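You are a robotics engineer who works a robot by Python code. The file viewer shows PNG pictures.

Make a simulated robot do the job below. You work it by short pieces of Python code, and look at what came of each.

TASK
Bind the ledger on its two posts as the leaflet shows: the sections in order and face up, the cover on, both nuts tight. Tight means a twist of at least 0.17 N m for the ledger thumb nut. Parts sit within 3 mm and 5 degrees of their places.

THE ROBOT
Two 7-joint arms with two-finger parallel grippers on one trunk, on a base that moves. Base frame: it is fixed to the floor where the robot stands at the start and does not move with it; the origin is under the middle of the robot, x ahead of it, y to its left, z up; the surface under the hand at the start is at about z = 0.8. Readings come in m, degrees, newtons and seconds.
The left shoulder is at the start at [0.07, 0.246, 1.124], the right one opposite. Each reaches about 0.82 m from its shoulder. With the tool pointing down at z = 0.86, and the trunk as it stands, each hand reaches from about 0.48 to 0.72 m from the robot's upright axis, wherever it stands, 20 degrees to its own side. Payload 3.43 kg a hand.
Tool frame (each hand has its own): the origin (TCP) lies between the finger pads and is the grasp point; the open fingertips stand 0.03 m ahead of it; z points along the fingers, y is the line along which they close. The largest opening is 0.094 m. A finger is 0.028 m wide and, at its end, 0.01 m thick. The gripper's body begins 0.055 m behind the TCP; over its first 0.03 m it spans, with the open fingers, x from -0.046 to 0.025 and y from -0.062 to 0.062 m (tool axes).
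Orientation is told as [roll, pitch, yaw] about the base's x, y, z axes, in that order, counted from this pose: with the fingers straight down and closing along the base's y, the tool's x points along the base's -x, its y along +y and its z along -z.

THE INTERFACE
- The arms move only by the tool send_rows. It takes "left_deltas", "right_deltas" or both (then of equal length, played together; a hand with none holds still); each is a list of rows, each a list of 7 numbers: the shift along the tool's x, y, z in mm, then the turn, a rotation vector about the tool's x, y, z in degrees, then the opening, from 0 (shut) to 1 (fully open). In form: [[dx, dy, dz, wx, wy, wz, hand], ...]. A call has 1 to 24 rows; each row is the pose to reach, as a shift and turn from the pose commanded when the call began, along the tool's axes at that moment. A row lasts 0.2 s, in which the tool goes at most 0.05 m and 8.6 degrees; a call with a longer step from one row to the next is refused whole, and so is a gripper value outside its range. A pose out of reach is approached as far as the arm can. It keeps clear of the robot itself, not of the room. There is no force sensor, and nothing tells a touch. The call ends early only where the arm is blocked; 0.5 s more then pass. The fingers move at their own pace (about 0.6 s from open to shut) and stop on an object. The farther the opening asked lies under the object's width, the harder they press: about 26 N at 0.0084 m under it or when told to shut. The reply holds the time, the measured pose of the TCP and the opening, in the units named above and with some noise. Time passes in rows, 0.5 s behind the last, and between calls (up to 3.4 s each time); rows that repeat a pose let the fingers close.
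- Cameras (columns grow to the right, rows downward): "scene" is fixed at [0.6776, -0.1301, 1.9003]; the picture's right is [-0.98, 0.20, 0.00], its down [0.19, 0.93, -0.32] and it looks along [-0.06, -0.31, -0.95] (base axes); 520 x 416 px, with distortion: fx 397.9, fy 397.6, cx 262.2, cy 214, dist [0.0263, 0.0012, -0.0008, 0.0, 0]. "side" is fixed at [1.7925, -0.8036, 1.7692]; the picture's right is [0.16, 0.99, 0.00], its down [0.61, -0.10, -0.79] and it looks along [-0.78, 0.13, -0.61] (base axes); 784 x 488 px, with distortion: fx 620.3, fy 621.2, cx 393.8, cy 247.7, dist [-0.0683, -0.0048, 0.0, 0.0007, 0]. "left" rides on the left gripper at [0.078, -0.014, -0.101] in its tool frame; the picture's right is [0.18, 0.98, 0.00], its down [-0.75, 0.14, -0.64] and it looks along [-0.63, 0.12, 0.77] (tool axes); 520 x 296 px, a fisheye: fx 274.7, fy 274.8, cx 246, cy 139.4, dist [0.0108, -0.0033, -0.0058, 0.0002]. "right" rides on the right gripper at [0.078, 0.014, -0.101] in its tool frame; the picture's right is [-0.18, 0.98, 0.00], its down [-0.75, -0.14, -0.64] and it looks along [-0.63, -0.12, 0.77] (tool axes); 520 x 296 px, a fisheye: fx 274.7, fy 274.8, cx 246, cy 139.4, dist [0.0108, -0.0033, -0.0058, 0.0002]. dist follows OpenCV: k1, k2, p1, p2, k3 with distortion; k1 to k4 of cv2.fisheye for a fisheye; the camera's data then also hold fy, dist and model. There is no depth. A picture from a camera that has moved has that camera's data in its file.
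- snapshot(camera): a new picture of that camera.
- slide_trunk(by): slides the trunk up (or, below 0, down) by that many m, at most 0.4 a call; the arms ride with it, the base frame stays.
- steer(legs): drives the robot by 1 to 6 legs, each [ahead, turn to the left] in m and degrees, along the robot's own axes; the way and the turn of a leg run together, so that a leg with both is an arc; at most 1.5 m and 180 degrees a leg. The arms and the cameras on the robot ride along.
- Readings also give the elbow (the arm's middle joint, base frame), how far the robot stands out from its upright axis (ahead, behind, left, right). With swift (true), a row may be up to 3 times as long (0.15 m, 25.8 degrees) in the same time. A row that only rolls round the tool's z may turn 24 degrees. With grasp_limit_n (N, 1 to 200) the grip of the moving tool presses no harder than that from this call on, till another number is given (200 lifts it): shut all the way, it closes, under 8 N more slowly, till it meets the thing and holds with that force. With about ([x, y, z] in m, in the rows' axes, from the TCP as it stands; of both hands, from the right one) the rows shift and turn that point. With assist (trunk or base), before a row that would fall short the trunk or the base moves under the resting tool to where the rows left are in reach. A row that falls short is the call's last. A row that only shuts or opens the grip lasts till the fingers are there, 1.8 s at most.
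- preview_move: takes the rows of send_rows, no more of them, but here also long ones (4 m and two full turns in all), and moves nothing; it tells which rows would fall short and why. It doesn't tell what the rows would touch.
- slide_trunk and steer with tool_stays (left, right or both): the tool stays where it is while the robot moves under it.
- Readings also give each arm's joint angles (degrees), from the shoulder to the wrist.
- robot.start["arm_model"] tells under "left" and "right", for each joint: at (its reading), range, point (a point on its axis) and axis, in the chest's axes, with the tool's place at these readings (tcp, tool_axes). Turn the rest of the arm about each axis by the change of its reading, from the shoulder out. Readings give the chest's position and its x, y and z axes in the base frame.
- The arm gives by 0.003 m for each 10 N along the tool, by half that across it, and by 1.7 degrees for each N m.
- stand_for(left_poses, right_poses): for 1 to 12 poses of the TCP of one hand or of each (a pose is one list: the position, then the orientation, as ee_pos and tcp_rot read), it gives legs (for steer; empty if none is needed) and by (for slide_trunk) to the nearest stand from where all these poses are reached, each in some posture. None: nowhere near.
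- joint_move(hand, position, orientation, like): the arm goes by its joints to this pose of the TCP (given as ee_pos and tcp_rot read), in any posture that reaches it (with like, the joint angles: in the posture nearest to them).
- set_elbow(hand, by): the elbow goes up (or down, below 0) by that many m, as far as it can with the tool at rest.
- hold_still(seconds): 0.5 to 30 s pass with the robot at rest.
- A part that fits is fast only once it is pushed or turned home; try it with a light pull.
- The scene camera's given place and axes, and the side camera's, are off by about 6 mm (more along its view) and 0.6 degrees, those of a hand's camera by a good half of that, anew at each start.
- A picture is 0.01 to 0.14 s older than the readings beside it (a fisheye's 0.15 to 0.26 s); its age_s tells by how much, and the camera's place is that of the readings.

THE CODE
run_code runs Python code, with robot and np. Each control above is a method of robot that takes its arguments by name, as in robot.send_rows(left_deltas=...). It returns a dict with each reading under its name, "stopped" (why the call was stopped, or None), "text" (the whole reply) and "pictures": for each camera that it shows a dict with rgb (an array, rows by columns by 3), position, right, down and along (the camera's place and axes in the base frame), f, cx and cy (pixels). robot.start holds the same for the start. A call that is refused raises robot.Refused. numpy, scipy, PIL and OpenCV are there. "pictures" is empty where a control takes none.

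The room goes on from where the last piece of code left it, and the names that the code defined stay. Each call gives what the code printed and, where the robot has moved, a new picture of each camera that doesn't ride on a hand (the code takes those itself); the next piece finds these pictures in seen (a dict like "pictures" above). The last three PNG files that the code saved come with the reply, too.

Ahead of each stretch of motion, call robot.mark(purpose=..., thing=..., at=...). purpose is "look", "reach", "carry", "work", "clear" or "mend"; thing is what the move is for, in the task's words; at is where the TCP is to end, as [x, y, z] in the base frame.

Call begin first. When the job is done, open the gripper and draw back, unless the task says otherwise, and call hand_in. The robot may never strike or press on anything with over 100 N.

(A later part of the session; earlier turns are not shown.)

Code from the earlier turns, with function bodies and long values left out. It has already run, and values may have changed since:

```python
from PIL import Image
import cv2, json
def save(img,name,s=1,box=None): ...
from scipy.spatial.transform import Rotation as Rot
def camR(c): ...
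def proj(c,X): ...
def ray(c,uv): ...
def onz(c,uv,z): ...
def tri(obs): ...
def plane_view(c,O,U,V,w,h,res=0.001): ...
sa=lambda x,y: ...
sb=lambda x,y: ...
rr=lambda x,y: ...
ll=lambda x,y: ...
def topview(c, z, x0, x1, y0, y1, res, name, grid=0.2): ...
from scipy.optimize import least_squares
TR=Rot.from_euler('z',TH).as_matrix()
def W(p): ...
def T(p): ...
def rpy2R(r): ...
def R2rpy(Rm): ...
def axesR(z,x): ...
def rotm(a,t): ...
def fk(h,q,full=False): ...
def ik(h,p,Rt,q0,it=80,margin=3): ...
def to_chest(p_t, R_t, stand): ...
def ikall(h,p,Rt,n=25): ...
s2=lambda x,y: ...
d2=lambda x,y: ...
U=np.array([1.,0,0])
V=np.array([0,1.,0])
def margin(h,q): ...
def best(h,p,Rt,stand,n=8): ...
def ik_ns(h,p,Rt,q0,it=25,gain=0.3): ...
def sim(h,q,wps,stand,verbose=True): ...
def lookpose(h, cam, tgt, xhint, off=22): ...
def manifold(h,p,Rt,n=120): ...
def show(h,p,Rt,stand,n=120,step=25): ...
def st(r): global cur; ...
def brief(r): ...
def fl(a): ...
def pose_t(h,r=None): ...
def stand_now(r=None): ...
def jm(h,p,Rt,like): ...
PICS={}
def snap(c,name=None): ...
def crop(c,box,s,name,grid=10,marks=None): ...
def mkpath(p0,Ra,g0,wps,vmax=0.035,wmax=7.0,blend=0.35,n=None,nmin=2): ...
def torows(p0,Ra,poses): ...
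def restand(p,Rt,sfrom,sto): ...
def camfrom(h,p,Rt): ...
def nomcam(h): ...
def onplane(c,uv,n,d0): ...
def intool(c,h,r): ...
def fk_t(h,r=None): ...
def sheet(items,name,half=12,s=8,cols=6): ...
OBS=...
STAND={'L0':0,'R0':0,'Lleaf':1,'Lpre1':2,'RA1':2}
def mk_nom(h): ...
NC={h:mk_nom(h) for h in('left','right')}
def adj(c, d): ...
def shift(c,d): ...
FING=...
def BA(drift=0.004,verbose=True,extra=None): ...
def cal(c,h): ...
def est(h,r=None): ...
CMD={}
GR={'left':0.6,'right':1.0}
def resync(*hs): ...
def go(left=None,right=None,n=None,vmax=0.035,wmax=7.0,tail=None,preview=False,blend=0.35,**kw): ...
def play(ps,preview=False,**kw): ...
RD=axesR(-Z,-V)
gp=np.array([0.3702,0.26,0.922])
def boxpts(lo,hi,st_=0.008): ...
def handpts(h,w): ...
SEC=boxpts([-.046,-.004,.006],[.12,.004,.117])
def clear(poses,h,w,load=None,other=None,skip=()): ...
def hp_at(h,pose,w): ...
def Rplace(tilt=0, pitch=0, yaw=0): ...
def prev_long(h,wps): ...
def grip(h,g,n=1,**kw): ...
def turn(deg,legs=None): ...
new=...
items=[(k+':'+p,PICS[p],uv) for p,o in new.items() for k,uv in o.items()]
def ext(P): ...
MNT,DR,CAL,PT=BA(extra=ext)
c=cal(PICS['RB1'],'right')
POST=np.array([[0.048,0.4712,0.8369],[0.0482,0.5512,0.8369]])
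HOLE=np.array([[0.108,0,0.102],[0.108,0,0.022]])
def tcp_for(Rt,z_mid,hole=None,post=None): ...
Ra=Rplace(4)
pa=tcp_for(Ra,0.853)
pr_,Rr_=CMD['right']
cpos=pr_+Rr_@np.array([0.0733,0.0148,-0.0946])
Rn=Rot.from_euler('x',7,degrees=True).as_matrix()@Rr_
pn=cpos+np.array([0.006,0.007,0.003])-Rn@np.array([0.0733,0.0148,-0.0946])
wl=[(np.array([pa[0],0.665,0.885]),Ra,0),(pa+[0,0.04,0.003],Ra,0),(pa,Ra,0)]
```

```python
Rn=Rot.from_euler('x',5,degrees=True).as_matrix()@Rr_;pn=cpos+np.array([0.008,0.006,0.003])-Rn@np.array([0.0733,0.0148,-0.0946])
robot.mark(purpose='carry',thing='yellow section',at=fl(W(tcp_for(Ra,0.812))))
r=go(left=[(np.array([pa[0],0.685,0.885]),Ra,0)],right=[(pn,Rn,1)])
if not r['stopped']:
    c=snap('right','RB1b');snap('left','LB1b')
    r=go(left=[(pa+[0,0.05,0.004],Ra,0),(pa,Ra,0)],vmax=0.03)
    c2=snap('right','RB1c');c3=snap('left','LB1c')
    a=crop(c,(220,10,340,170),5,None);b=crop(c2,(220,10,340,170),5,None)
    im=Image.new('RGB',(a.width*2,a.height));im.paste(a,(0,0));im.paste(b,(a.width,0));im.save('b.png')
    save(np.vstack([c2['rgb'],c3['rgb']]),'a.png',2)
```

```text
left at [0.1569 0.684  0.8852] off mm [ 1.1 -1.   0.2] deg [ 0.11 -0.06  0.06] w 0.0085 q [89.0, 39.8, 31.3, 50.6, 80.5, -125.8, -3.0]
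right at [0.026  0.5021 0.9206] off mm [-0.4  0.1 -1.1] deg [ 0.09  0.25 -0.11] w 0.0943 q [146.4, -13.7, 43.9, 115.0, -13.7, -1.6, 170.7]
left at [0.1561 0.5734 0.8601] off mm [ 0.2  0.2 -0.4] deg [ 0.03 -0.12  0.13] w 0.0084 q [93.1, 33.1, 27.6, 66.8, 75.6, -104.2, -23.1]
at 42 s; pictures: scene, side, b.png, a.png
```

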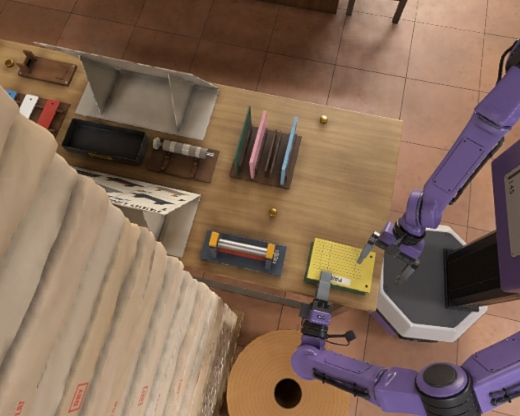

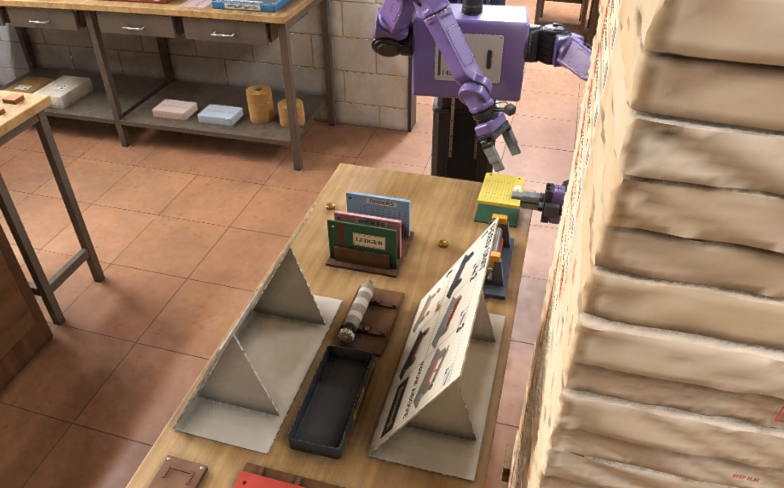

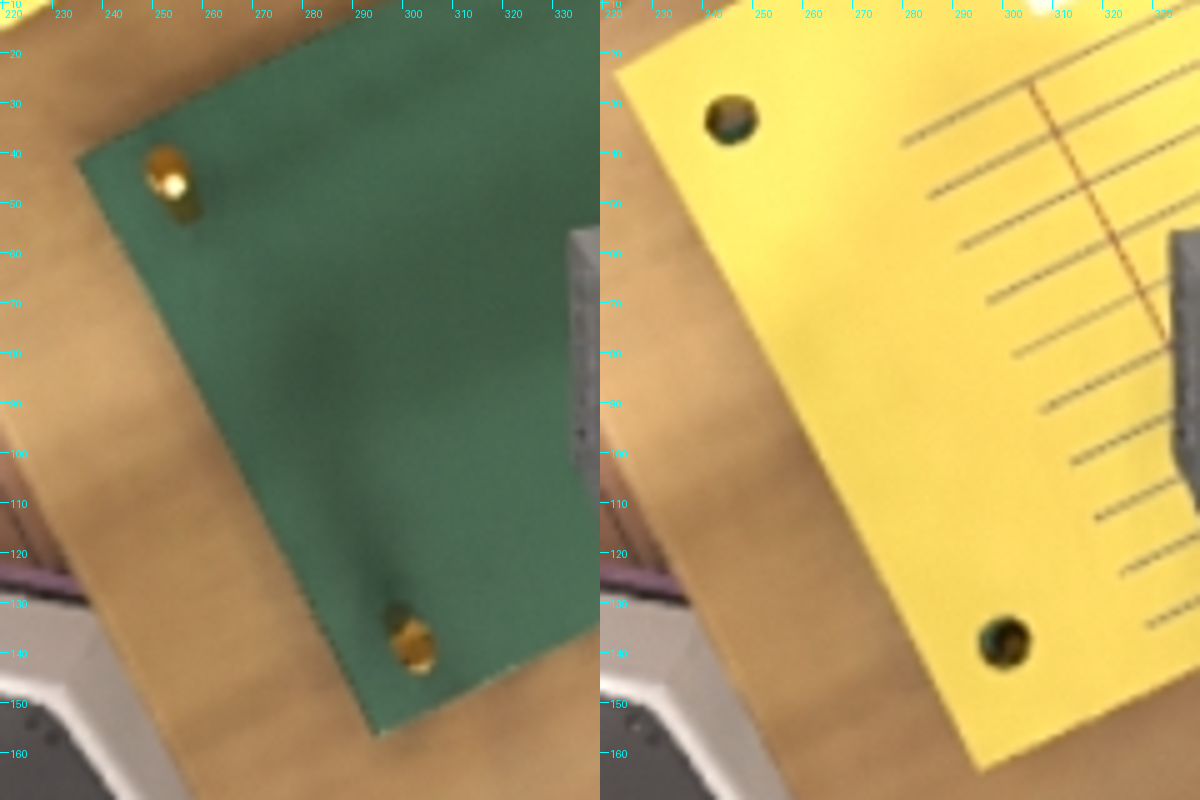

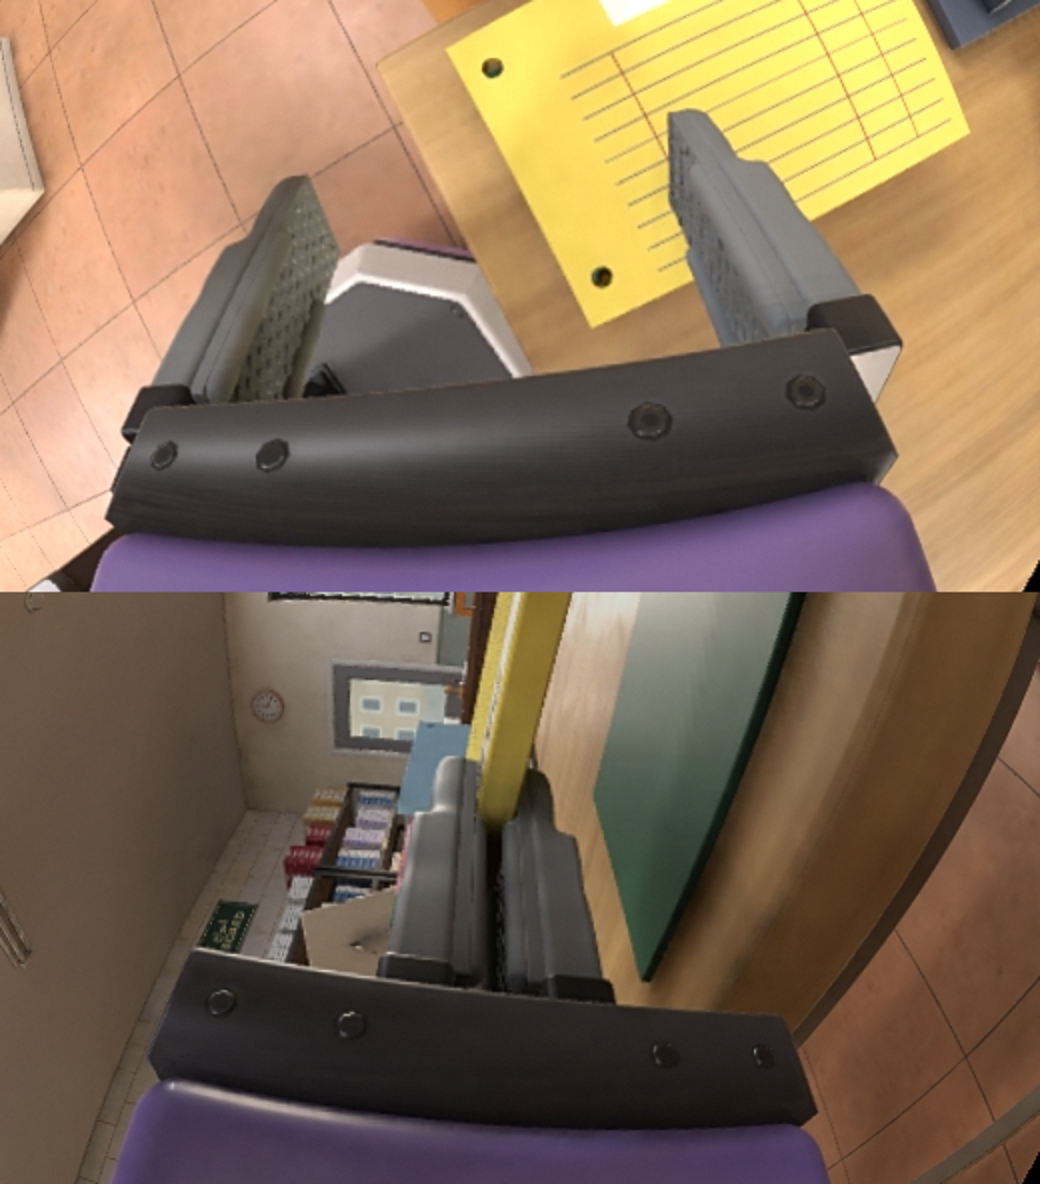

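```python
from scipy.ndimage import map_coordinates, gaussian_filter
def lin(img): return (img.astype(float)/255)**2.2
def circle_fit(c,uv,z,rad,chan,rin=0.55,rout=1.5,angs=None,sign=1,it=3):
    """fit a level circle (world) to an edge: chan(rgb)->scalar, rising outward if sign=1"""
    g=chan(c['rgb'].astype(float));X=onz(c,uv,z)
    angs=np.radians(np.arange(0,360,10)) if angs is None else np.radians(angs)
    for _ in range(it):
        pts=[]
        for a in angs:
            d=TR@np.array([np.cos(a),np.sin(a),0]);rs=np.linspace(rin*rad,rout*rad,41)
            p=proj(c,X+rs[:,None]*d);v=map_coordinates(g,[p[:,1],p[:,0]],order=3,mode='nearest')*sign
            dv=np.gradient(v);k=np.argmax(dv[2:-2])+2;w=np.clip(dv-0.6*dv[k],0,None);w[np.abs(np.arange(41)-k)>8]=0
            pts.append(X+d*(rs*w).sum()/w.sum())
        pts=np.array(pts)
        f=lambda x:np.hypot(pts[:,0]-x[0],pts[:,1]-x[1])-x[2]
        s=least_squares(f,[X[0],X[1],rad],loss='soft_l1',f_scale=0.0001,x_scale=0.001);X=np.array([s.x[0],s.x[1],z]);rad=s.x[2]
    return T(X),rad,float(np.std(s.fun)),proj(c,X)[0]
cb=cal(PICS['RB1b'],'right');cc=dict(cb);cc['rgb']=PICS['RB1c']['rgb']
print(PICS['RB1b']['position'],PICS['RB1c']['position'],PICS['RB1b']['along'],PICS['RB1c']['along'])
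red=lambda a:a[...,0]-0.8*a[...,1]
lum=lambda a:a[...,0]+a[...,1]
p1=circle_fit(cb,(302.4,139.5),0.8369,0.003,red,sign=-1,angs=np.arange(150,391,10));p2=circle_fit(cb,(252.8,42.5),0.8369,0.003,red,sign=-1,angs=np.arange(-30,211,10))
print(p1,p2,sep='\n')
print('corners',T(onz(cb,(295,157),0.7995)),T(onz(cb,(234.5,41.3),0.7995)))
for z in (0.8555,0.8575):
    h1=circle_fit(cc,(300.4,137.8),z,0.0035,lum);h2=circle_fit(cc,(245.7,33.5),z,0.0035,lum);print(h1,h2,np.linalg.norm(h1[0]-h2[0]),sep='\n')
    print('sec corners',T(onz(cc,(295.5,164),z-0.0008)),T(onz(cc,(222.3,24),z-0.0008)),T(onz(cc,ll(970,131),z+0.0107)))
def circ(c,X,rad): 
    a=np.linspace(0,2*np.pi,16,endpoint=False);return proj(c,W(X)+rad*np.c_[np.cos(a),np.sin(a),0*a])
ims=[crop(cb,(290,125,315,150),16,None,5,circ(cb,p1[0],p1[1])),crop(cb,(241,32,266,57),16,None,5,circ(cb,p2[0],p2[1])),crop(cc,(288,125,313,150),16,None,5,circ(cc,h1[0],h1[1])),crop(cc,(233,21,258,46),16,None,5,circ(cc,h2[0],h2[1]))]
def tile(ims,name,cols=2):
    w=max(i.width for i in ims);h=max(i.height for i in ims);o=Image.new('RGB',(w*cols,h*(-(-len(ims)//cols))))
    for k,i in enumerate(ims): o.paste(i,((k%cols)*w,(k//cols)*h))
    o.save(name)
tile(ims,'a.png')
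cl=cal(PICS['LB1c'],'left');print('left sees board',T(onplane(cl,rr(646,981),TR@V,(W([0,0.5684,0]))@(TR@V))),proj(cl,[W([0.206,0.5684,0.7995]),W([0.206,0.5684,0.7965]),W([0.206,0.453,0.7995])]))
crop(cl,(270,60,400,210),7,'b.png')
```

```text
[ 0.3666 -0.26    1.0453] [ 0.3665 -0.26    1.0452] [-0.1782  0.0116 -0.9839] [-0.1787  0.0115 -0.9838]
(array([0.0478, 0.4694, 0.8369]), np.float64(0.0028068541787348053), 0.00036910704538166173, array([302.9453, 140.1651]))
(array([0.048 , 0.5502, 0.8369]), np.float64(0.0031578886753664062), 0.0001871165323470907, array([252.6609,  43.065 ]))
corners [0.0353 0.4526 0.7995] [0.0352 0.5681 0.7995]
(array([0.0467, 0.4746, 0.8555]), np.float64(0.003480305054682177), 8.779018363218991e-05, array([300.4917, 138.1736]))
(array([0.0469, 0.5542, 0.8555]), np.float64(0.0035679274788745106), 7.792884443769893e-05, array([245.7753,  33.405 ]))
0.07963247313704686
sec corners [0.0359 0.4599 0.8547] [0.036  0.5687 0.8547] [0.2011 0.46   0.8662]
(array([0.0467, 0.4749, 0.8575]), np.float64(0.003442203796648238), 8.682986893798639e-05, array([300.4916, 138.1736]))
(array([0.0469, 0.5537, 0.8575]), np.float64(0.0035289181212287907), 7.707439649946263e-05, array([245.7753,  33.4049]))
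0.07876210199748593
sec corners [0.036  0.4604 0.8567] [0.0361 0.568  0.8567] [0.1993 0.4605 0.8682]
left sees board [0.2011 0.5684 0.8019] [[323.7386 198.9165]
 [327.8323 199.0692]
 [299.0642 104.0797]]
at 42 s; pictures: a.png, b.png
```

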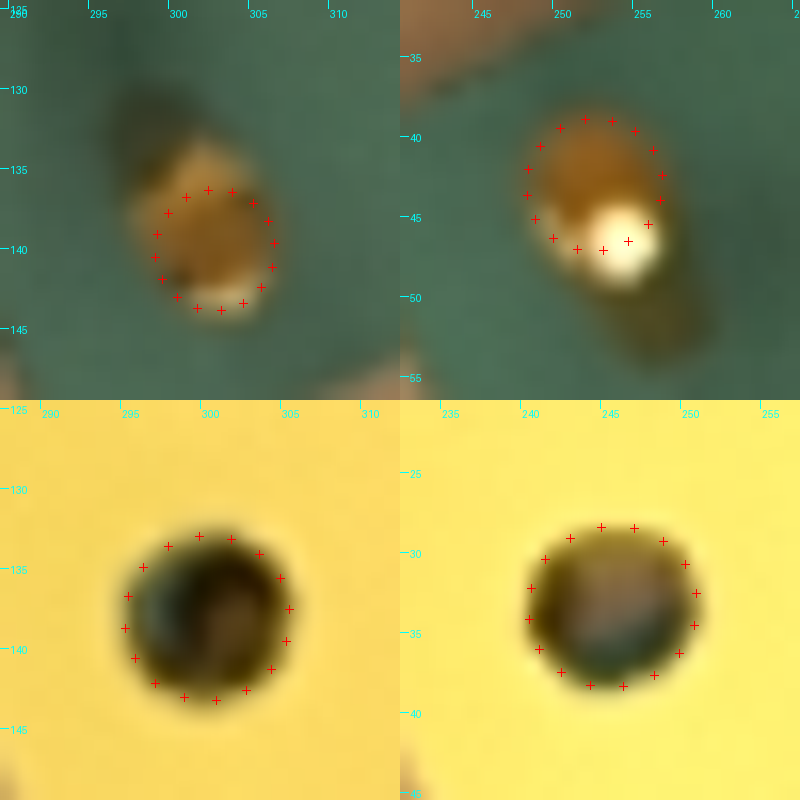

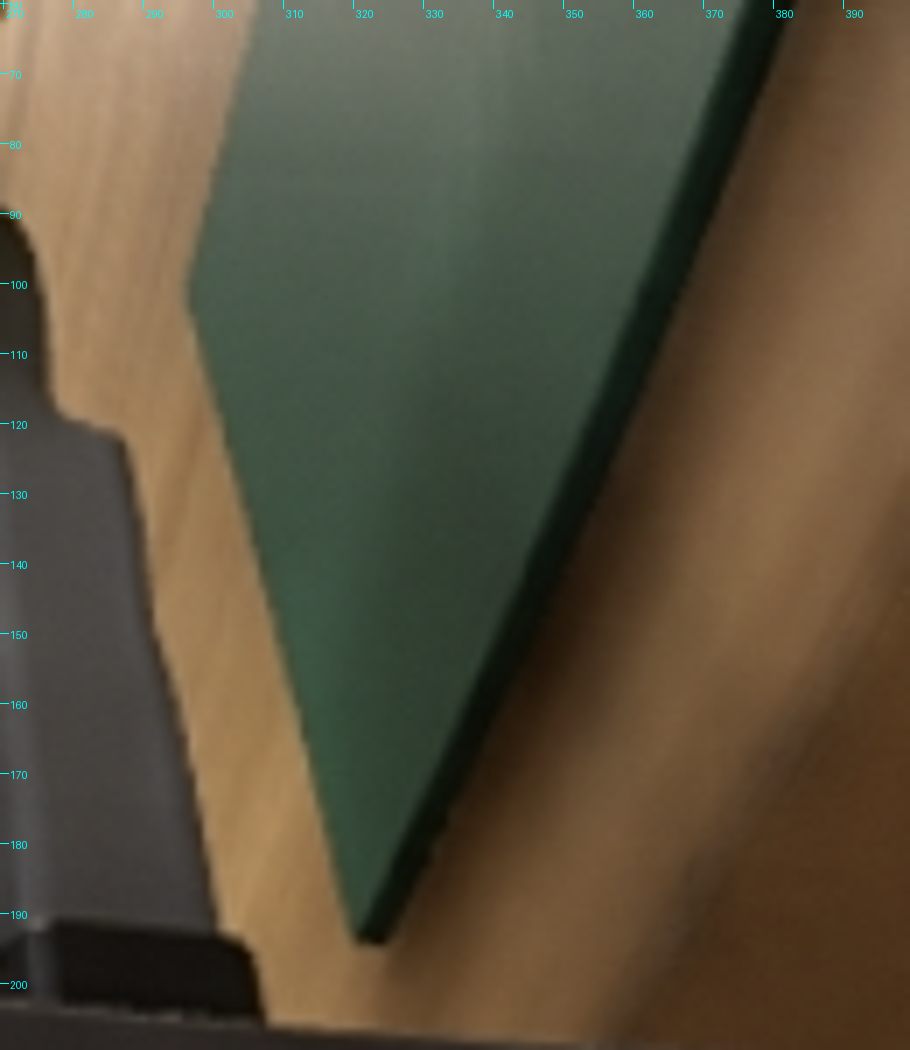

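```python
def set_hole(h1,h2,ztop,th):
    # h1,h2: measured hole centres on the top face; stored in the tool's axes of the commanded pose
    global HOLE
    p,Rt=CMD['left'];out=[]
    for hh in(h1,h2):
        x=np.array([hh[0],hh[1],0.]);n=-Rt[:,1]
        x[2]=p[2]+(th/2-(x-p)[:2]@n[:2])/n[2]
        q=Rt.T@(x-p);q[1]=0;out.append(q)
    HOLE=np.array(out);print('HOLE',HOLE)
set_hole([0.0467,0.4744],[0.0469,0.5544],0.855,0.009)
POST=np.array([[0.0478,0.4701,0.839],[0.048,0.5501,0.839]])
Rb=Rplace(2);pb=tcp_for(Rb,0.846);print(pb)
r=go(left=[(pb,Rb,0)],n=3)
c2=snap('right','RB1d');cc['rgb']=c2['rgb'];print(c2['position'])
def holes(cc,uv1,uv2,z,chan=lum,sign=1,rad=0.0035):
    for _ in range(3):
        h1=circle_fit(cc,uv1,z,rad,chan,sign=sign);h2=circle_fit(cc,uv2,z,rad,chan,sign=sign);uv1,uv2=h1[3],h2[3]
        d=np.linalg.norm(h1[0]-h2[0]);z=cc['position'][2]-(cc['position'][2]-z)*0.08/d
    print('holes',h1[0],h2[0],'r',round(h1[1],5),round(h2[1],5),'fit',round(h1[2],5),round(h2[2],5),'z',round(z,4));return h1,h2,z
def guess(cc,P,z): return [proj(cc,W([p[0],p[1],z]))[0] for p in P]
g=guess(cc,POST,0.848);h1,h2,z=holes(cc,*g,0.848)
def view2(cc,uvs,name,marks=None,half=13,s=16):
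    tile([crop(cc,(int(u)-half,int(v)-half,int(u)+half,int(v)+half),s,None,5,marks) for u,v in uvs],name)
view2(cc,g,'a.png',np.vstack([circ(cc,[p[0],p[1],0.8375],0.003) for p in POST]))
```

```text
HOLE [[0.1091 0.     0.0988]
 [0.1089 0.     0.0188]]
[0.1568 0.5689 0.8498]
left at [0.1579 0.5688 0.8507] off mm [ 1.1 -0.1  0.9] deg [ 0.03  0.15 -0.  ] w 0.0084 q [91.1, 31.9, 28.2, 64.9, 76.1, -104.4, -21.1]
[ 0.3665 -0.2601  1.0453]
holes [0.0479 0.4684 0.8493] [0.0481 0.5484 0.8493] r 0.00353 0.00347 fit 8e-05 8e-05 z 0.8493
at 43 s; pictures: scene, side, a.png
```

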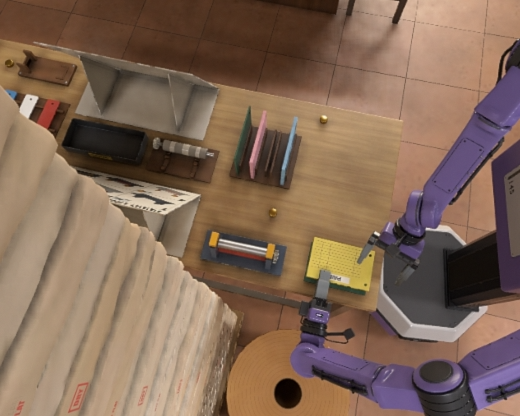

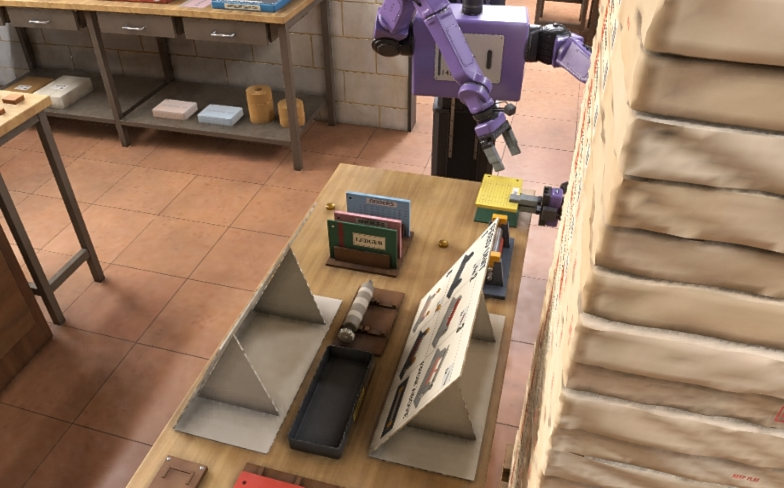

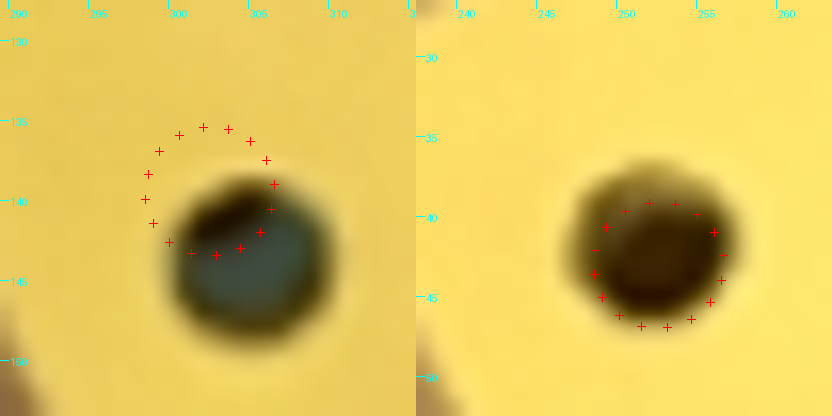

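```python
for i in range(2):
    c2=snap('right','RB1e');cc['rgb']=c2['rgb'];print(c2['position'],c2['age_s'])
    h1,h2,z=holes(cc,h1[3],h2[3],0.848)
view2(cc,g,'a.png',np.vstack([circ(cc,[p[0],p[1],0.8375],0.003) for p in POST]))
for nm in('RB1b','RB1c','RB1d','RB1e'):
    a=cv2.cvtColor(PICS[nm]['rgb'],cv2.COLOR_RGB2GRAY).astype(np.float32)[0:100,20:170];b=cv2.cvtColor(PICS['RB1b']['rgb'],cv2.COLOR_RGB2GRAY).astype(np.float32)[0:100,20:170]
    print(nm,cv2.phaseCorrelate(b[:80],a[:80],cv2.createHanningWindow((150,80),cv2.CV_32F)))
c3=snap('left','LB1e');print(T(c3['position']),T(PICS['LB1c']['position']),CMD['left'][0]+CMD['left'][1]@NC['left']['position'],pa+Ra@NC['left']['position'])
crop(c3,(230,0,420,210),5,'b.png')
```

```text
[ 0.3665 -0.2601  1.0453] 0.186
holes [0.0479 0.4684 0.8493] [0.0481 0.5484 0.8493] r 0.00353 0.00346 fit 8e-05 8e-05 z 0.8493
[ 0.3665 -0.2601  1.0453] 0.186
holes [0.0479 0.4684 0.8492] [0.0481 0.5484 0.8492] r 0.00353 0.00342 fit 8e-05 7e-05 z 0.8492
RB1b ((0.0, 0.0), 1.0)
RB1c ((0.12651677511227888, -0.0998779800378955), 1.0632562700907389)
RB1d ((0.16460219307467128, -0.1783813503245142), 1.034192756573359)
RB1e ((0.1299205816802953, -0.1323035673978552), 1.0527464303970338)
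[0.0797 0.6705 0.8624] [0.0767 0.6757 0.8686] [0.0789 0.6689 0.8613] [0.0775 0.6732 0.8693]
at 43 s; pictures: a.png, b.png
```

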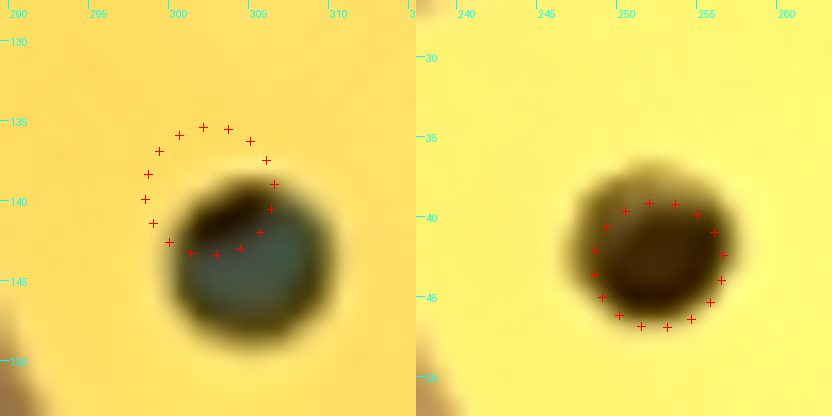

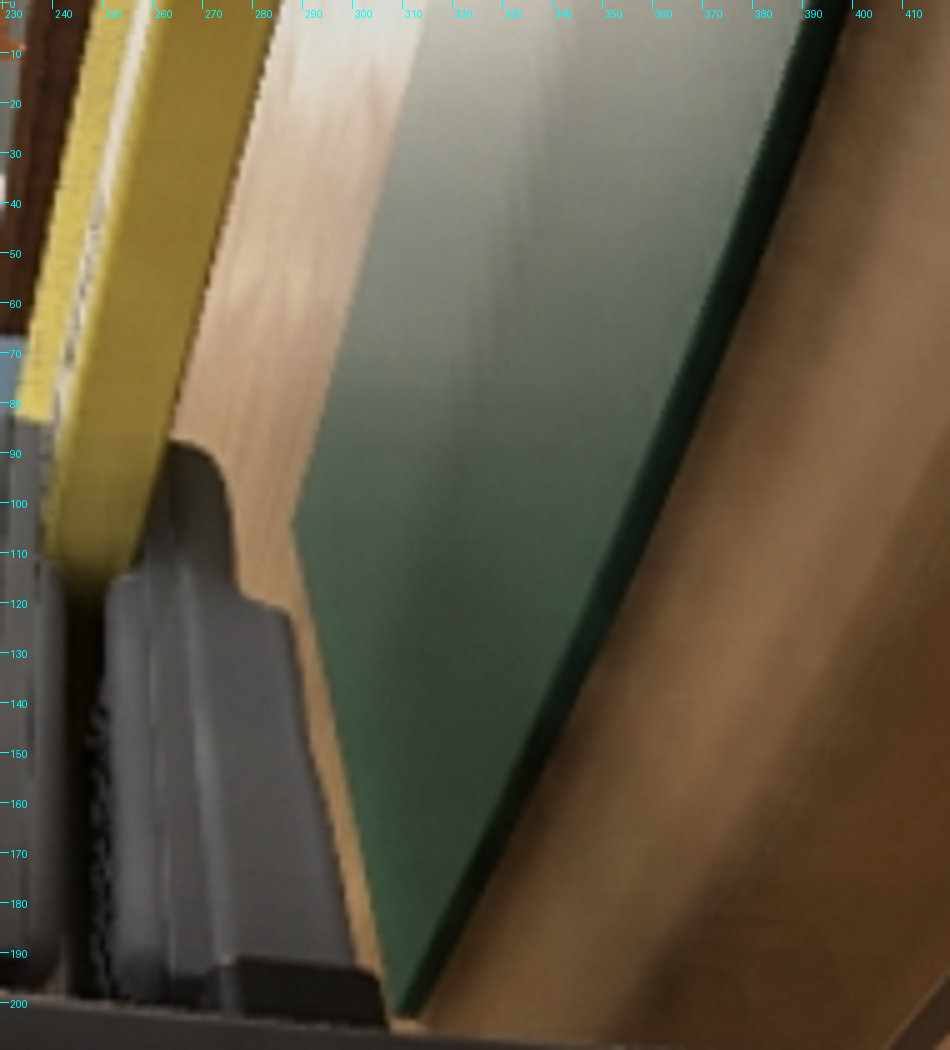

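```python
POST=np.array([[0.0478,0.4702,0.839],[0.048,0.5502,0.839]])
set_hole(h1[0],h2[0],z,0.009)
pb=tcp_for(Rb,0.845);print(pb-CMD['left'][0])
r=go(left=[(pb,Rb,0)],n=2)
c2=snap('right','RB1f');cc['rgb']=c2['rgb']
h1,h2,z=holes(cc,*guess(cc,POST,0.848),0.848)
view2(cc,g,'a.png',np.vstack([circ(cc,[p[0],p[1],0.8375],0.003) for p in POST]))
```

```text
HOLE [[0.1088 0.     0.1005]
 [0.1087 0.     0.0205]]
[-0.0003  0.0018 -0.001 ]
left at [0.1568 0.5691 0.8501] off mm [ 0.2 -1.6  1.3] deg [-0.02  0.3   0.05] w 0.0084 q [90.8, 31.9, 28.3, 64.7, 76.2, -104.6, -20.9]
holes [0.0482 0.468  0.8493] [0.0483 0.548  0.8493] r 0.00354 0.00346 fit 0.0001 8e-05 z 0.8493
at 43 s; pictures: scene, side, a.png
```

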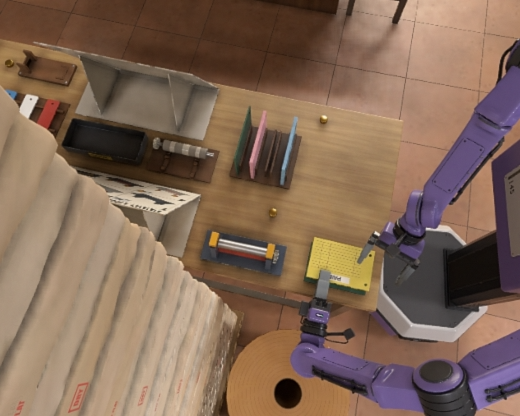

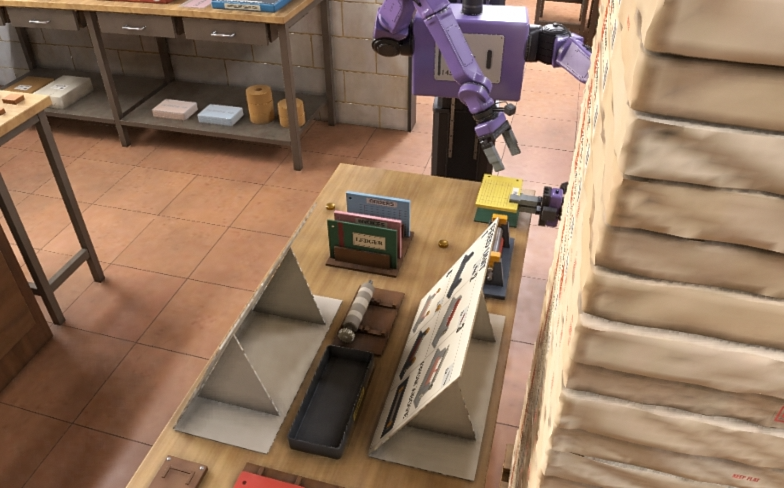

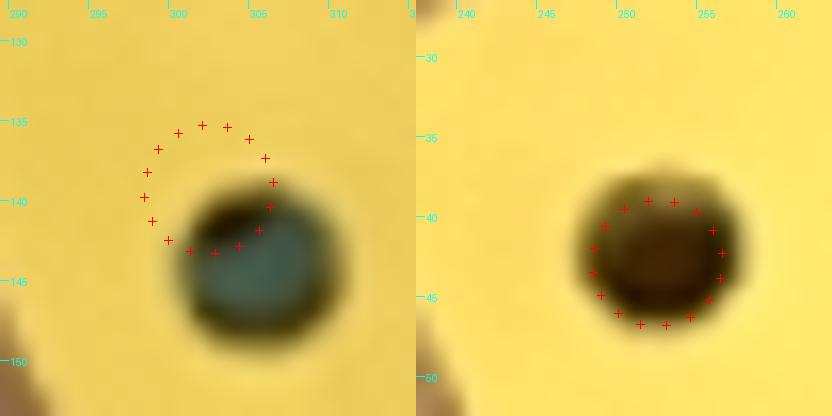

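```python
c2=snap('right','RB1g');cc['rgb']=c2['rgb'];h1,h2,z=holes(cc,h1[3],h2[3],0.848)
c3=snap('left','LB1g')
def campose_tool(c,h):
    Mn=camR(NC[h]).T;Mc=camR(c).T;Rt=TR.T@Mc@Mn.T;return T(c['position'])-Rt@NC[h]['position'],Rt
for nm,cm in(('Lpre1',None),('Lg1',(gp,RD)),('LB1b',(np.array([pa[0],0.685,0.885]),Ra)),('LB1c',(pa,Ra)),('LB1e',(np.array([0.1568,0.5689,0.8498]),Rb)),('LB1g',CMD['left'])):
    p,Rt=campose_tool(PICS[nm],'left')
    if cm: print(nm,p,np.round((p-cm[0])*1000,1),np.round(Rot.from_matrix(Rt@cm[1].T).as_rotvec(degrees=True),2))
def edge_x(img,row,x0,x1):
    v=(img[row-1:row+2,x0:x1,0].astype(float)-img[row-1:row+2,x0:x1,2]).mean(0)/(img[row-1:row+2,x0:x1].astype(float).sum(2).mean(0))
    d=np.abs(np.gradient(v));k=np.argmax(d);w=d[max(k-2,0):k+3];return x0+(np.arange(max(k-2,0),max(k-2,0)+len(w))*w).sum()/w.sum()
for nm in('LB1','LB1b','LB1c','LB1e','LB1g'):
    im=PICS[nm]['rgb'];print(nm,[round(edge_x(im,rw,a,b),2) for rw,a,b in((3,279,292),(30,272,285),(70,262,274),(3,243,253),(40,236,245),(75,228,238))])
tile([crop(PICS[n],(220,0,300,100),6,None) for n in('LB1b','LB1c','LB1e','LB1g')],'a.png')
crop(snap('side'),(460,160,560,240),10,'b.png')
```

```text
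holes [0.0482 0.468  0.8493] [0.0483 0.548  0.8493] r 0.00354 0.00343 fit 0.0001 8e-05 z 0.8493
Lg1 [0.371  0.2627 0.9198] [ 0.8  2.7 -2.2] [0.07 0.27 0.05]
LB1b [0.157  0.6874 0.8834] [ 1.2  2.4 -1.6] [-0.   -0.08  0.09]
LB1c [0.1552 0.5758 0.8599] [-0.7  2.6 -0.6] [ 0.   -0.05  0.12]
LB1e [0.1577 0.5706 0.8506] [0.9 1.7 0.8] [0.12 0.06 0.04]
LB1g [0.1576 0.5696 0.8493] [ 1.1 -1.1  0.5] [-0.05  0.21  0.02]
LB1 [np.float64(285.99), np.float64(279.0), np.float64(270.95), np.float64(247.24), np.float64(239.35), np.float64(233.75)]
LB1b [np.float64(284.87), np.float64(278.0), np.float64(269.31), np.float64(247.42), np.float64(239.73), np.float64(233.91)]
LB1c [np.float64(284.92), np.float64(278.08), np.float64(267.88), np.float64(247.34), np.float64(239.87), np.float64(233.3)]
LB1e [np.float64(284.65), np.float64(278.04), np.float64(267.89), np.float64(247.31), np.float64(239.81), np.float64(233.3)]
LB1g [np.float64(284.47), np.float64(278.05), np.float64(267.72), np.float64(247.4), np.float64(239.91), np.float64(231.89)]
at 43 s; pictures: a.png, b.png
```

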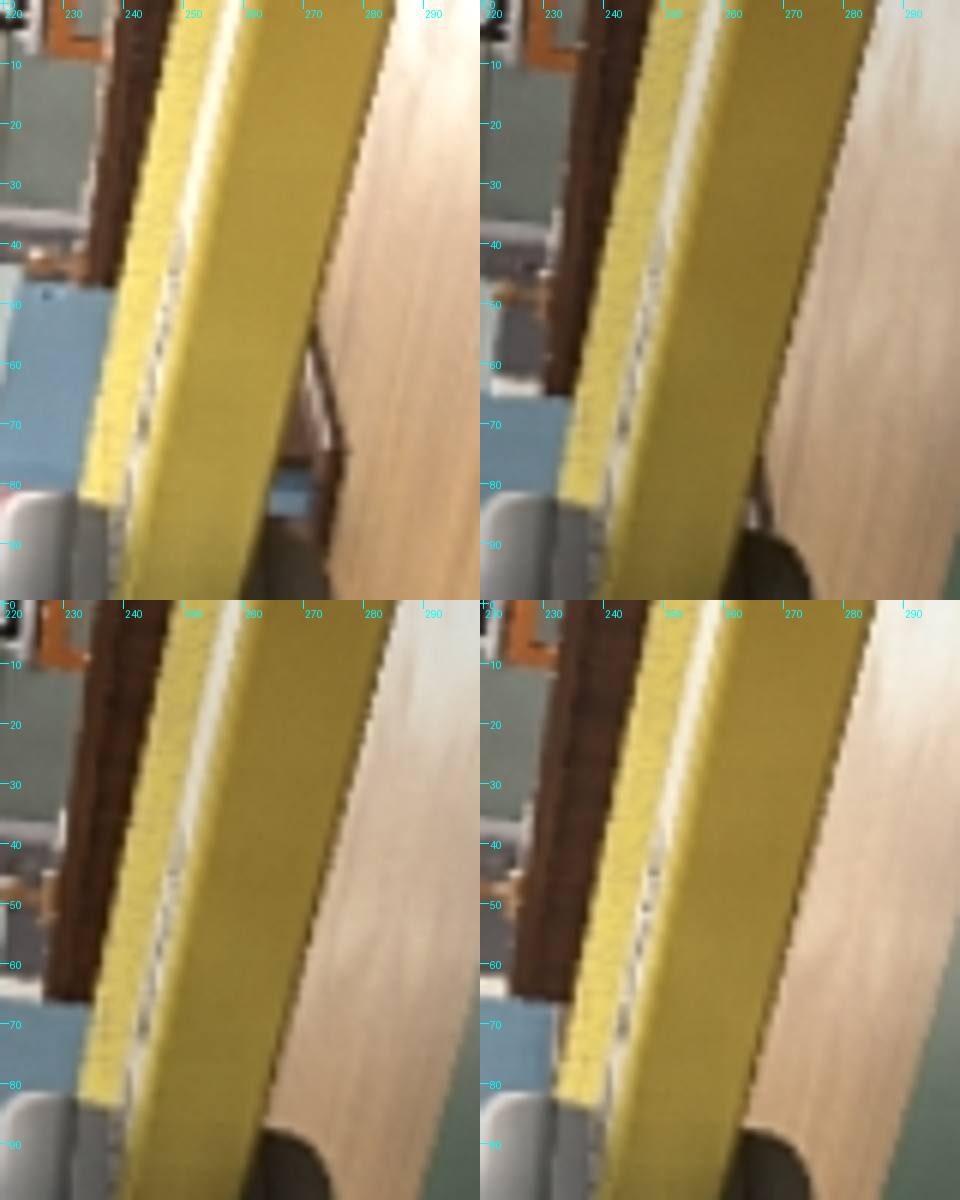

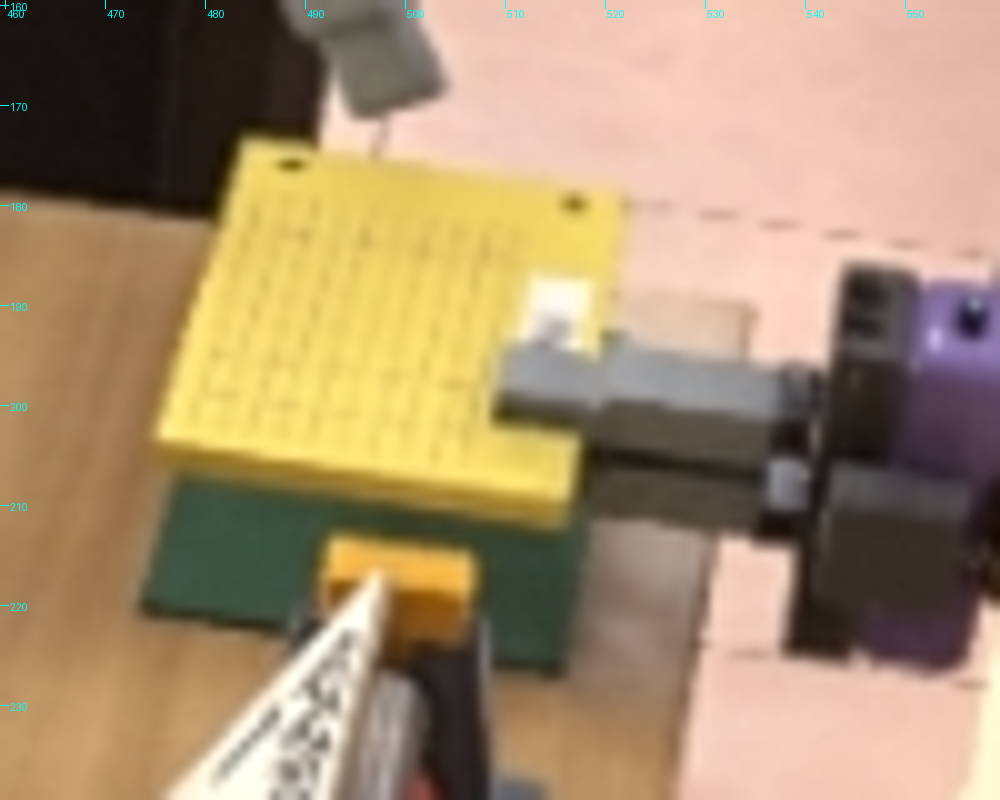

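```python
def nudge(h,d,n=2,**kw):
    p,Rt=CMD[h];return go(**{h:[(p+np.array(d)/1000,Rt,GR[h])]},n=n,**kw)
def lpose(h='left'):
    c=snap(h);p,Rt=campose_tool(c,h);print('  cam-pose',h,p,'off',np.round((p-CMD[h][0])*1000,1),np.round(Rot.from_matrix(Rt@CMD[h][1].T).as_rotvec(degrees=True),2));return c
nudge('left',[-0.4,2.2,0],3)
lpose()
c2=snap('right');cc['rgb']=c2['rgb'];h1,h2,z=holes(cc,h1[3],h2[3],0.848)
view2(cc,g,'a.png',np.vstack([circ(cc,[p[0],p[1],0.839],0.003) for p in POST]))
```

```text
left at [0.1564 0.5719 0.849 ] off mm [ 0.2 -1.   0.2] deg [ 0.3  -0.1   0.02] w 0.0084 q [90.9, 32.1, 28.1, 64.6, 75.9, -104.7, -21.2]
  cam-pose left [0.1575 0.574  0.8486] off [ 1.3  1.1 -0.2] [ 0.38 -0.13  0.03]
code28:14: RuntimeWarning: invalid value encountered in divide
  pts.append(X+d*(rs*w).sum()/w.sum())
Traceback (most recent call last):
  File "code33", line 8, in <module>
    c2=snap('right');cc['rgb']=c2['rgb'];h1,h2,z=holes(cc,h1[3],h2[3],0.848)
                                                 ~~~~~^^^^^^^^^^^^^^^^^^^^^^
  File "code29", line 18, in holes
    h1=circle_fit(cc,uv1,z,rad,chan,sign=sign);h2=circle_fit(cc,uv2,z,rad,chan,sign=sign);uv1,uv2=h1[3],h2[3]
  File "code28", line 17, in circle_fit
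    s=least_squares(f,[X[0],X[1],rad],loss='soft_l1',f_scale=0.0001,x_scale=0.001);X=np.array([s.x[0],s.x[1],z]);rad=s.x[2]
ValueError: Residuals are not finite in the initial point.
at 44 s; pictures: scene, side
```

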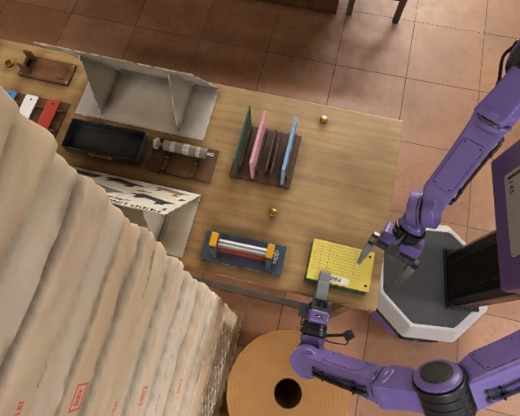

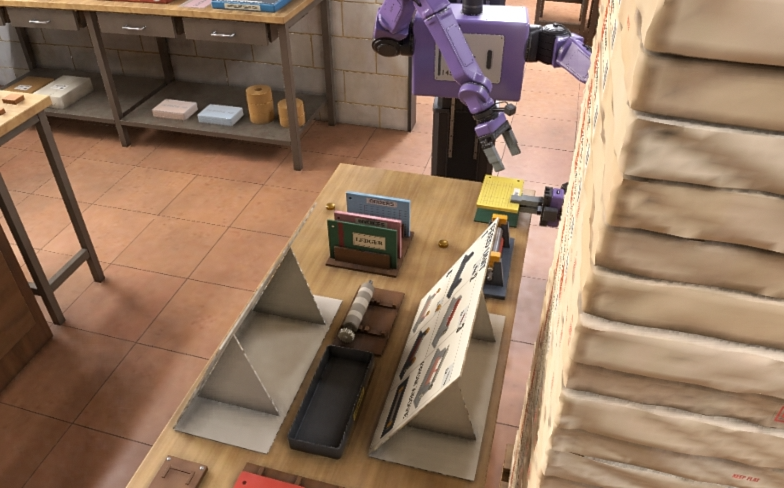

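```python
lpose()
c2=snap('right','RB1h');cc['rgb']=c2['rgb']
def findhole(cc,uv,chan=lum,half=11,sign=1):
    g=gaussian_filter(chan(cc['rgb'].astype(float))*sign,2.5);x,y=int(round(uv[0])),int(round(uv[1]))
    w=g[max(y-half,0):y+half+1,x-half:x+half+1];k=np.unravel_index(np.argmin(w),w.shape);return np.array([x-half+k[1],max(y-half,0)+k[0]],float)
g=guess(cc,POST,0.848);h1,h2,z=holes(cc,findhole(cc,g[0]),findhole(cc,g[1]),0.848)
view2(cc,g,'a.png',np.vstack([circ(cc,[p[0],p[1],0.839],0.003) for p in POST]))
tile([crop(PICS['RB1b'],(200,0,400,180),3,None),crop(c2,(200,0,400,180),3,None)],'b.png')
```

```text
cam-pose left [0.1575 0.574  0.8486] off [ 1.3  1.1 -0.2] [ 0.38 -0.13  0.03]
holes [0.0476 0.4705 0.8476] [0.0477 0.5505 0.8476] r 0.00349 0.00348 fit 0.0001 8e-05 z 0.8476
at 44 s; pictures: a.png, b.png
```

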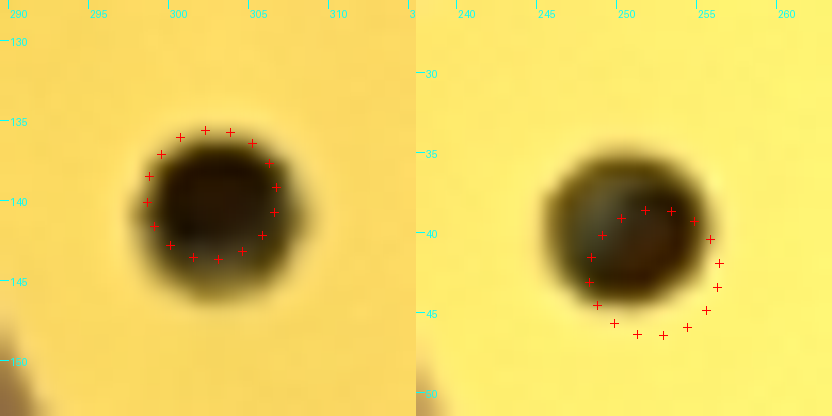

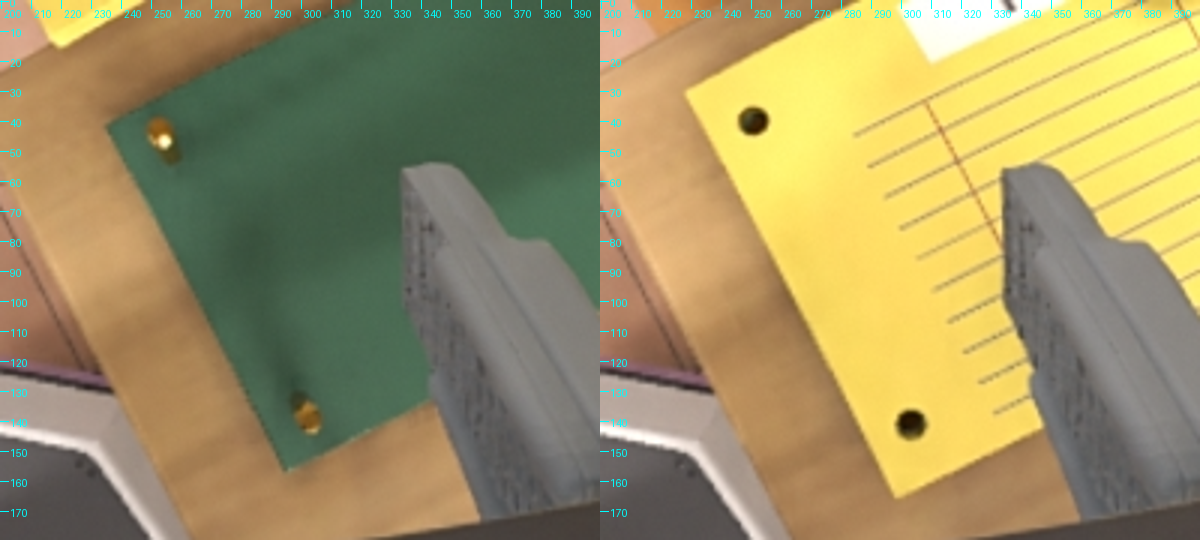

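```python
nudge('left',[0,0,-12],4)
lpose()
c2=snap('right','RB1i');c3=snap('left','LB1i')
tile([crop(c2,(220,10,340,170),5,None),crop(c3,(230,50,350,210),5,None)],'b.png')
```

```text
left at [0.1563 0.5737 0.8368] off mm [0.2 0.8 0.1] deg [ 0.35 -0.1   0.03] w 0.0084 q [88.4, 31.5, 28.9, 62.1, 76.2, -105.7, -21.0]
  cam-pose left [0.1572 0.5758 0.8362] off [ 1.   2.9 -0.6] [ 0.31 -0.11  0.03]
at 45 s; pictures: scene, side, b.png
```

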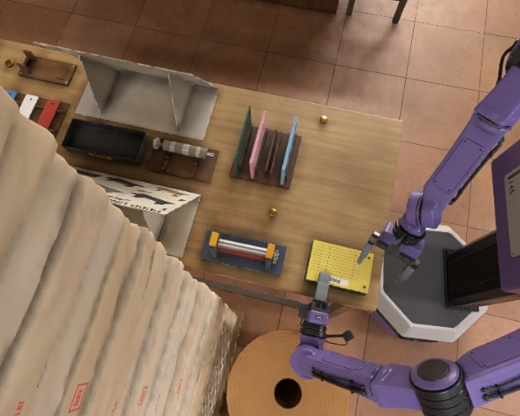

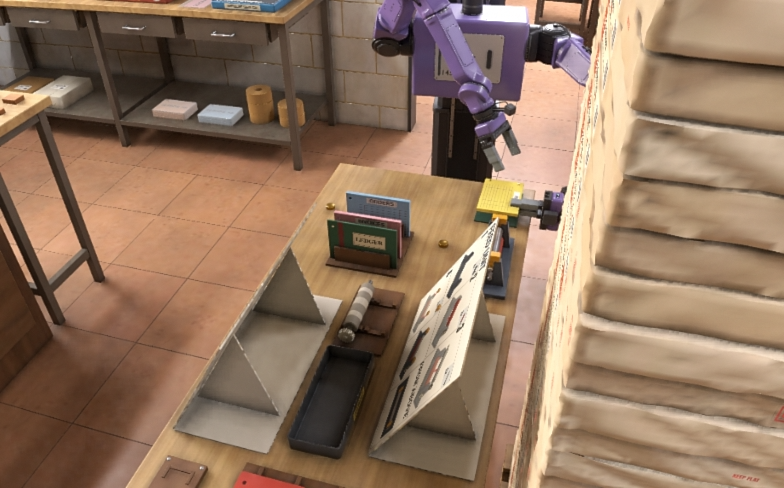

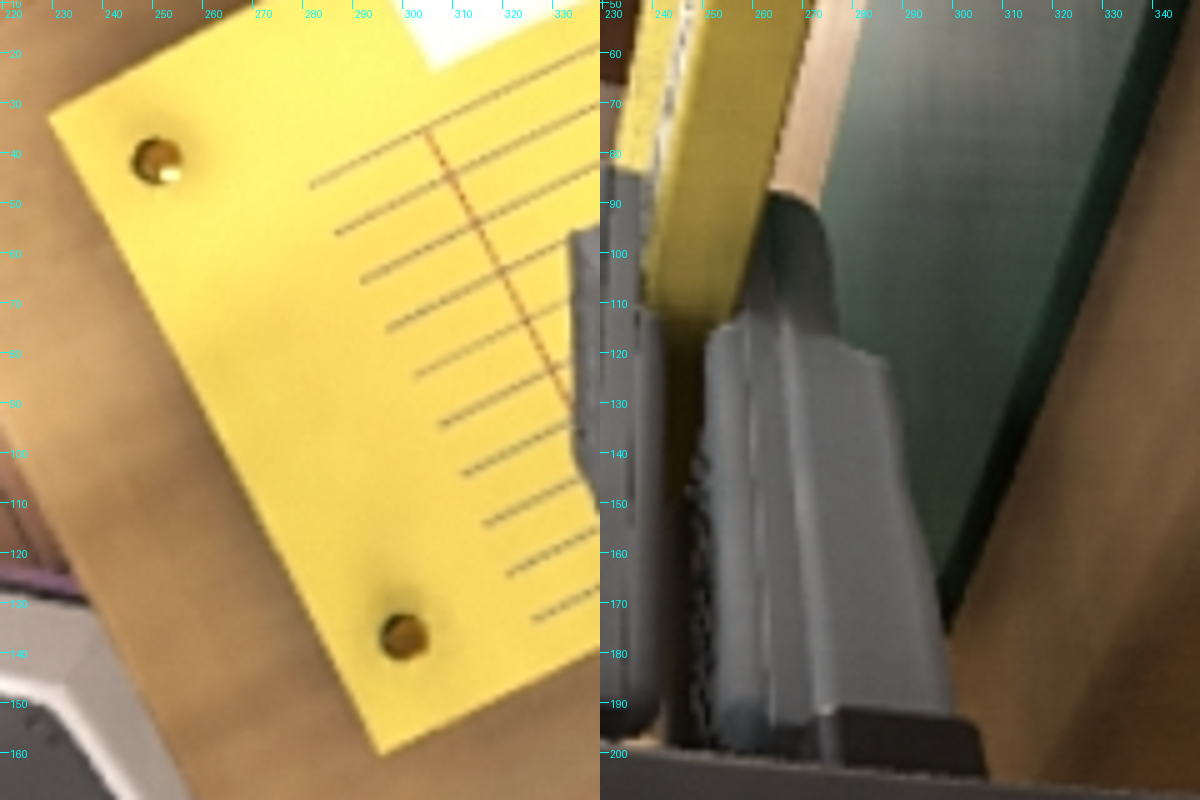

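```python
nl=adj(NC['left'],MNT['L'])
for uv in [(275.5,100),(277.5,118),(287,122),(291,145),(298,190),(305,196)]: print(uv,onplane(nl,uv,U,0.012))
p,Rt=CMD['left'];hm=p+Rt@HOLE.mean(0)
Rc=Rplace(4.5,3);pc=hm-Rc@HOLE.mean(0);pc[2]=0.8245;pc[1]-=0.0005;print(pc)
r=go(left=[(pc,Rc,0)],n=5)
lpose();c2=snap('right','RB1j');c3=snap('left','LB1j')
tile([crop(c2,(220,10,340,170),5,None),crop(c3,(230,50,350,210),5,None)],'b.png')
```

```text
(275.5, 100) [0.012  0.0156 0.0228]
(277.5, 118) [0.012  0.0151 0.0061]
(287, 122) [0.012  0.0196 0.0041]
(291, 145) [ 0.012   0.0194 -0.0128]
(298, 190) [ 0.012  0.019 -0.038]
(305, 196) [ 0.012   0.0214 -0.0406]
[0.1556 0.5723 0.8245]
left at [0.1562 0.5729 0.8246] off mm [0.5 0.6 0.1] deg [-0.16  0.09 -0.14] w 0.0084 q [89.1, 29.6, 25.6, 61.9, 77.2, -104.3, -25.2]
  cam-pose left [0.1564 0.575  0.8236] off [ 0.8  2.7 -0.9] [-0.01  0.14 -0.06]
at 47 s; pictures: scene, side, b.png
```

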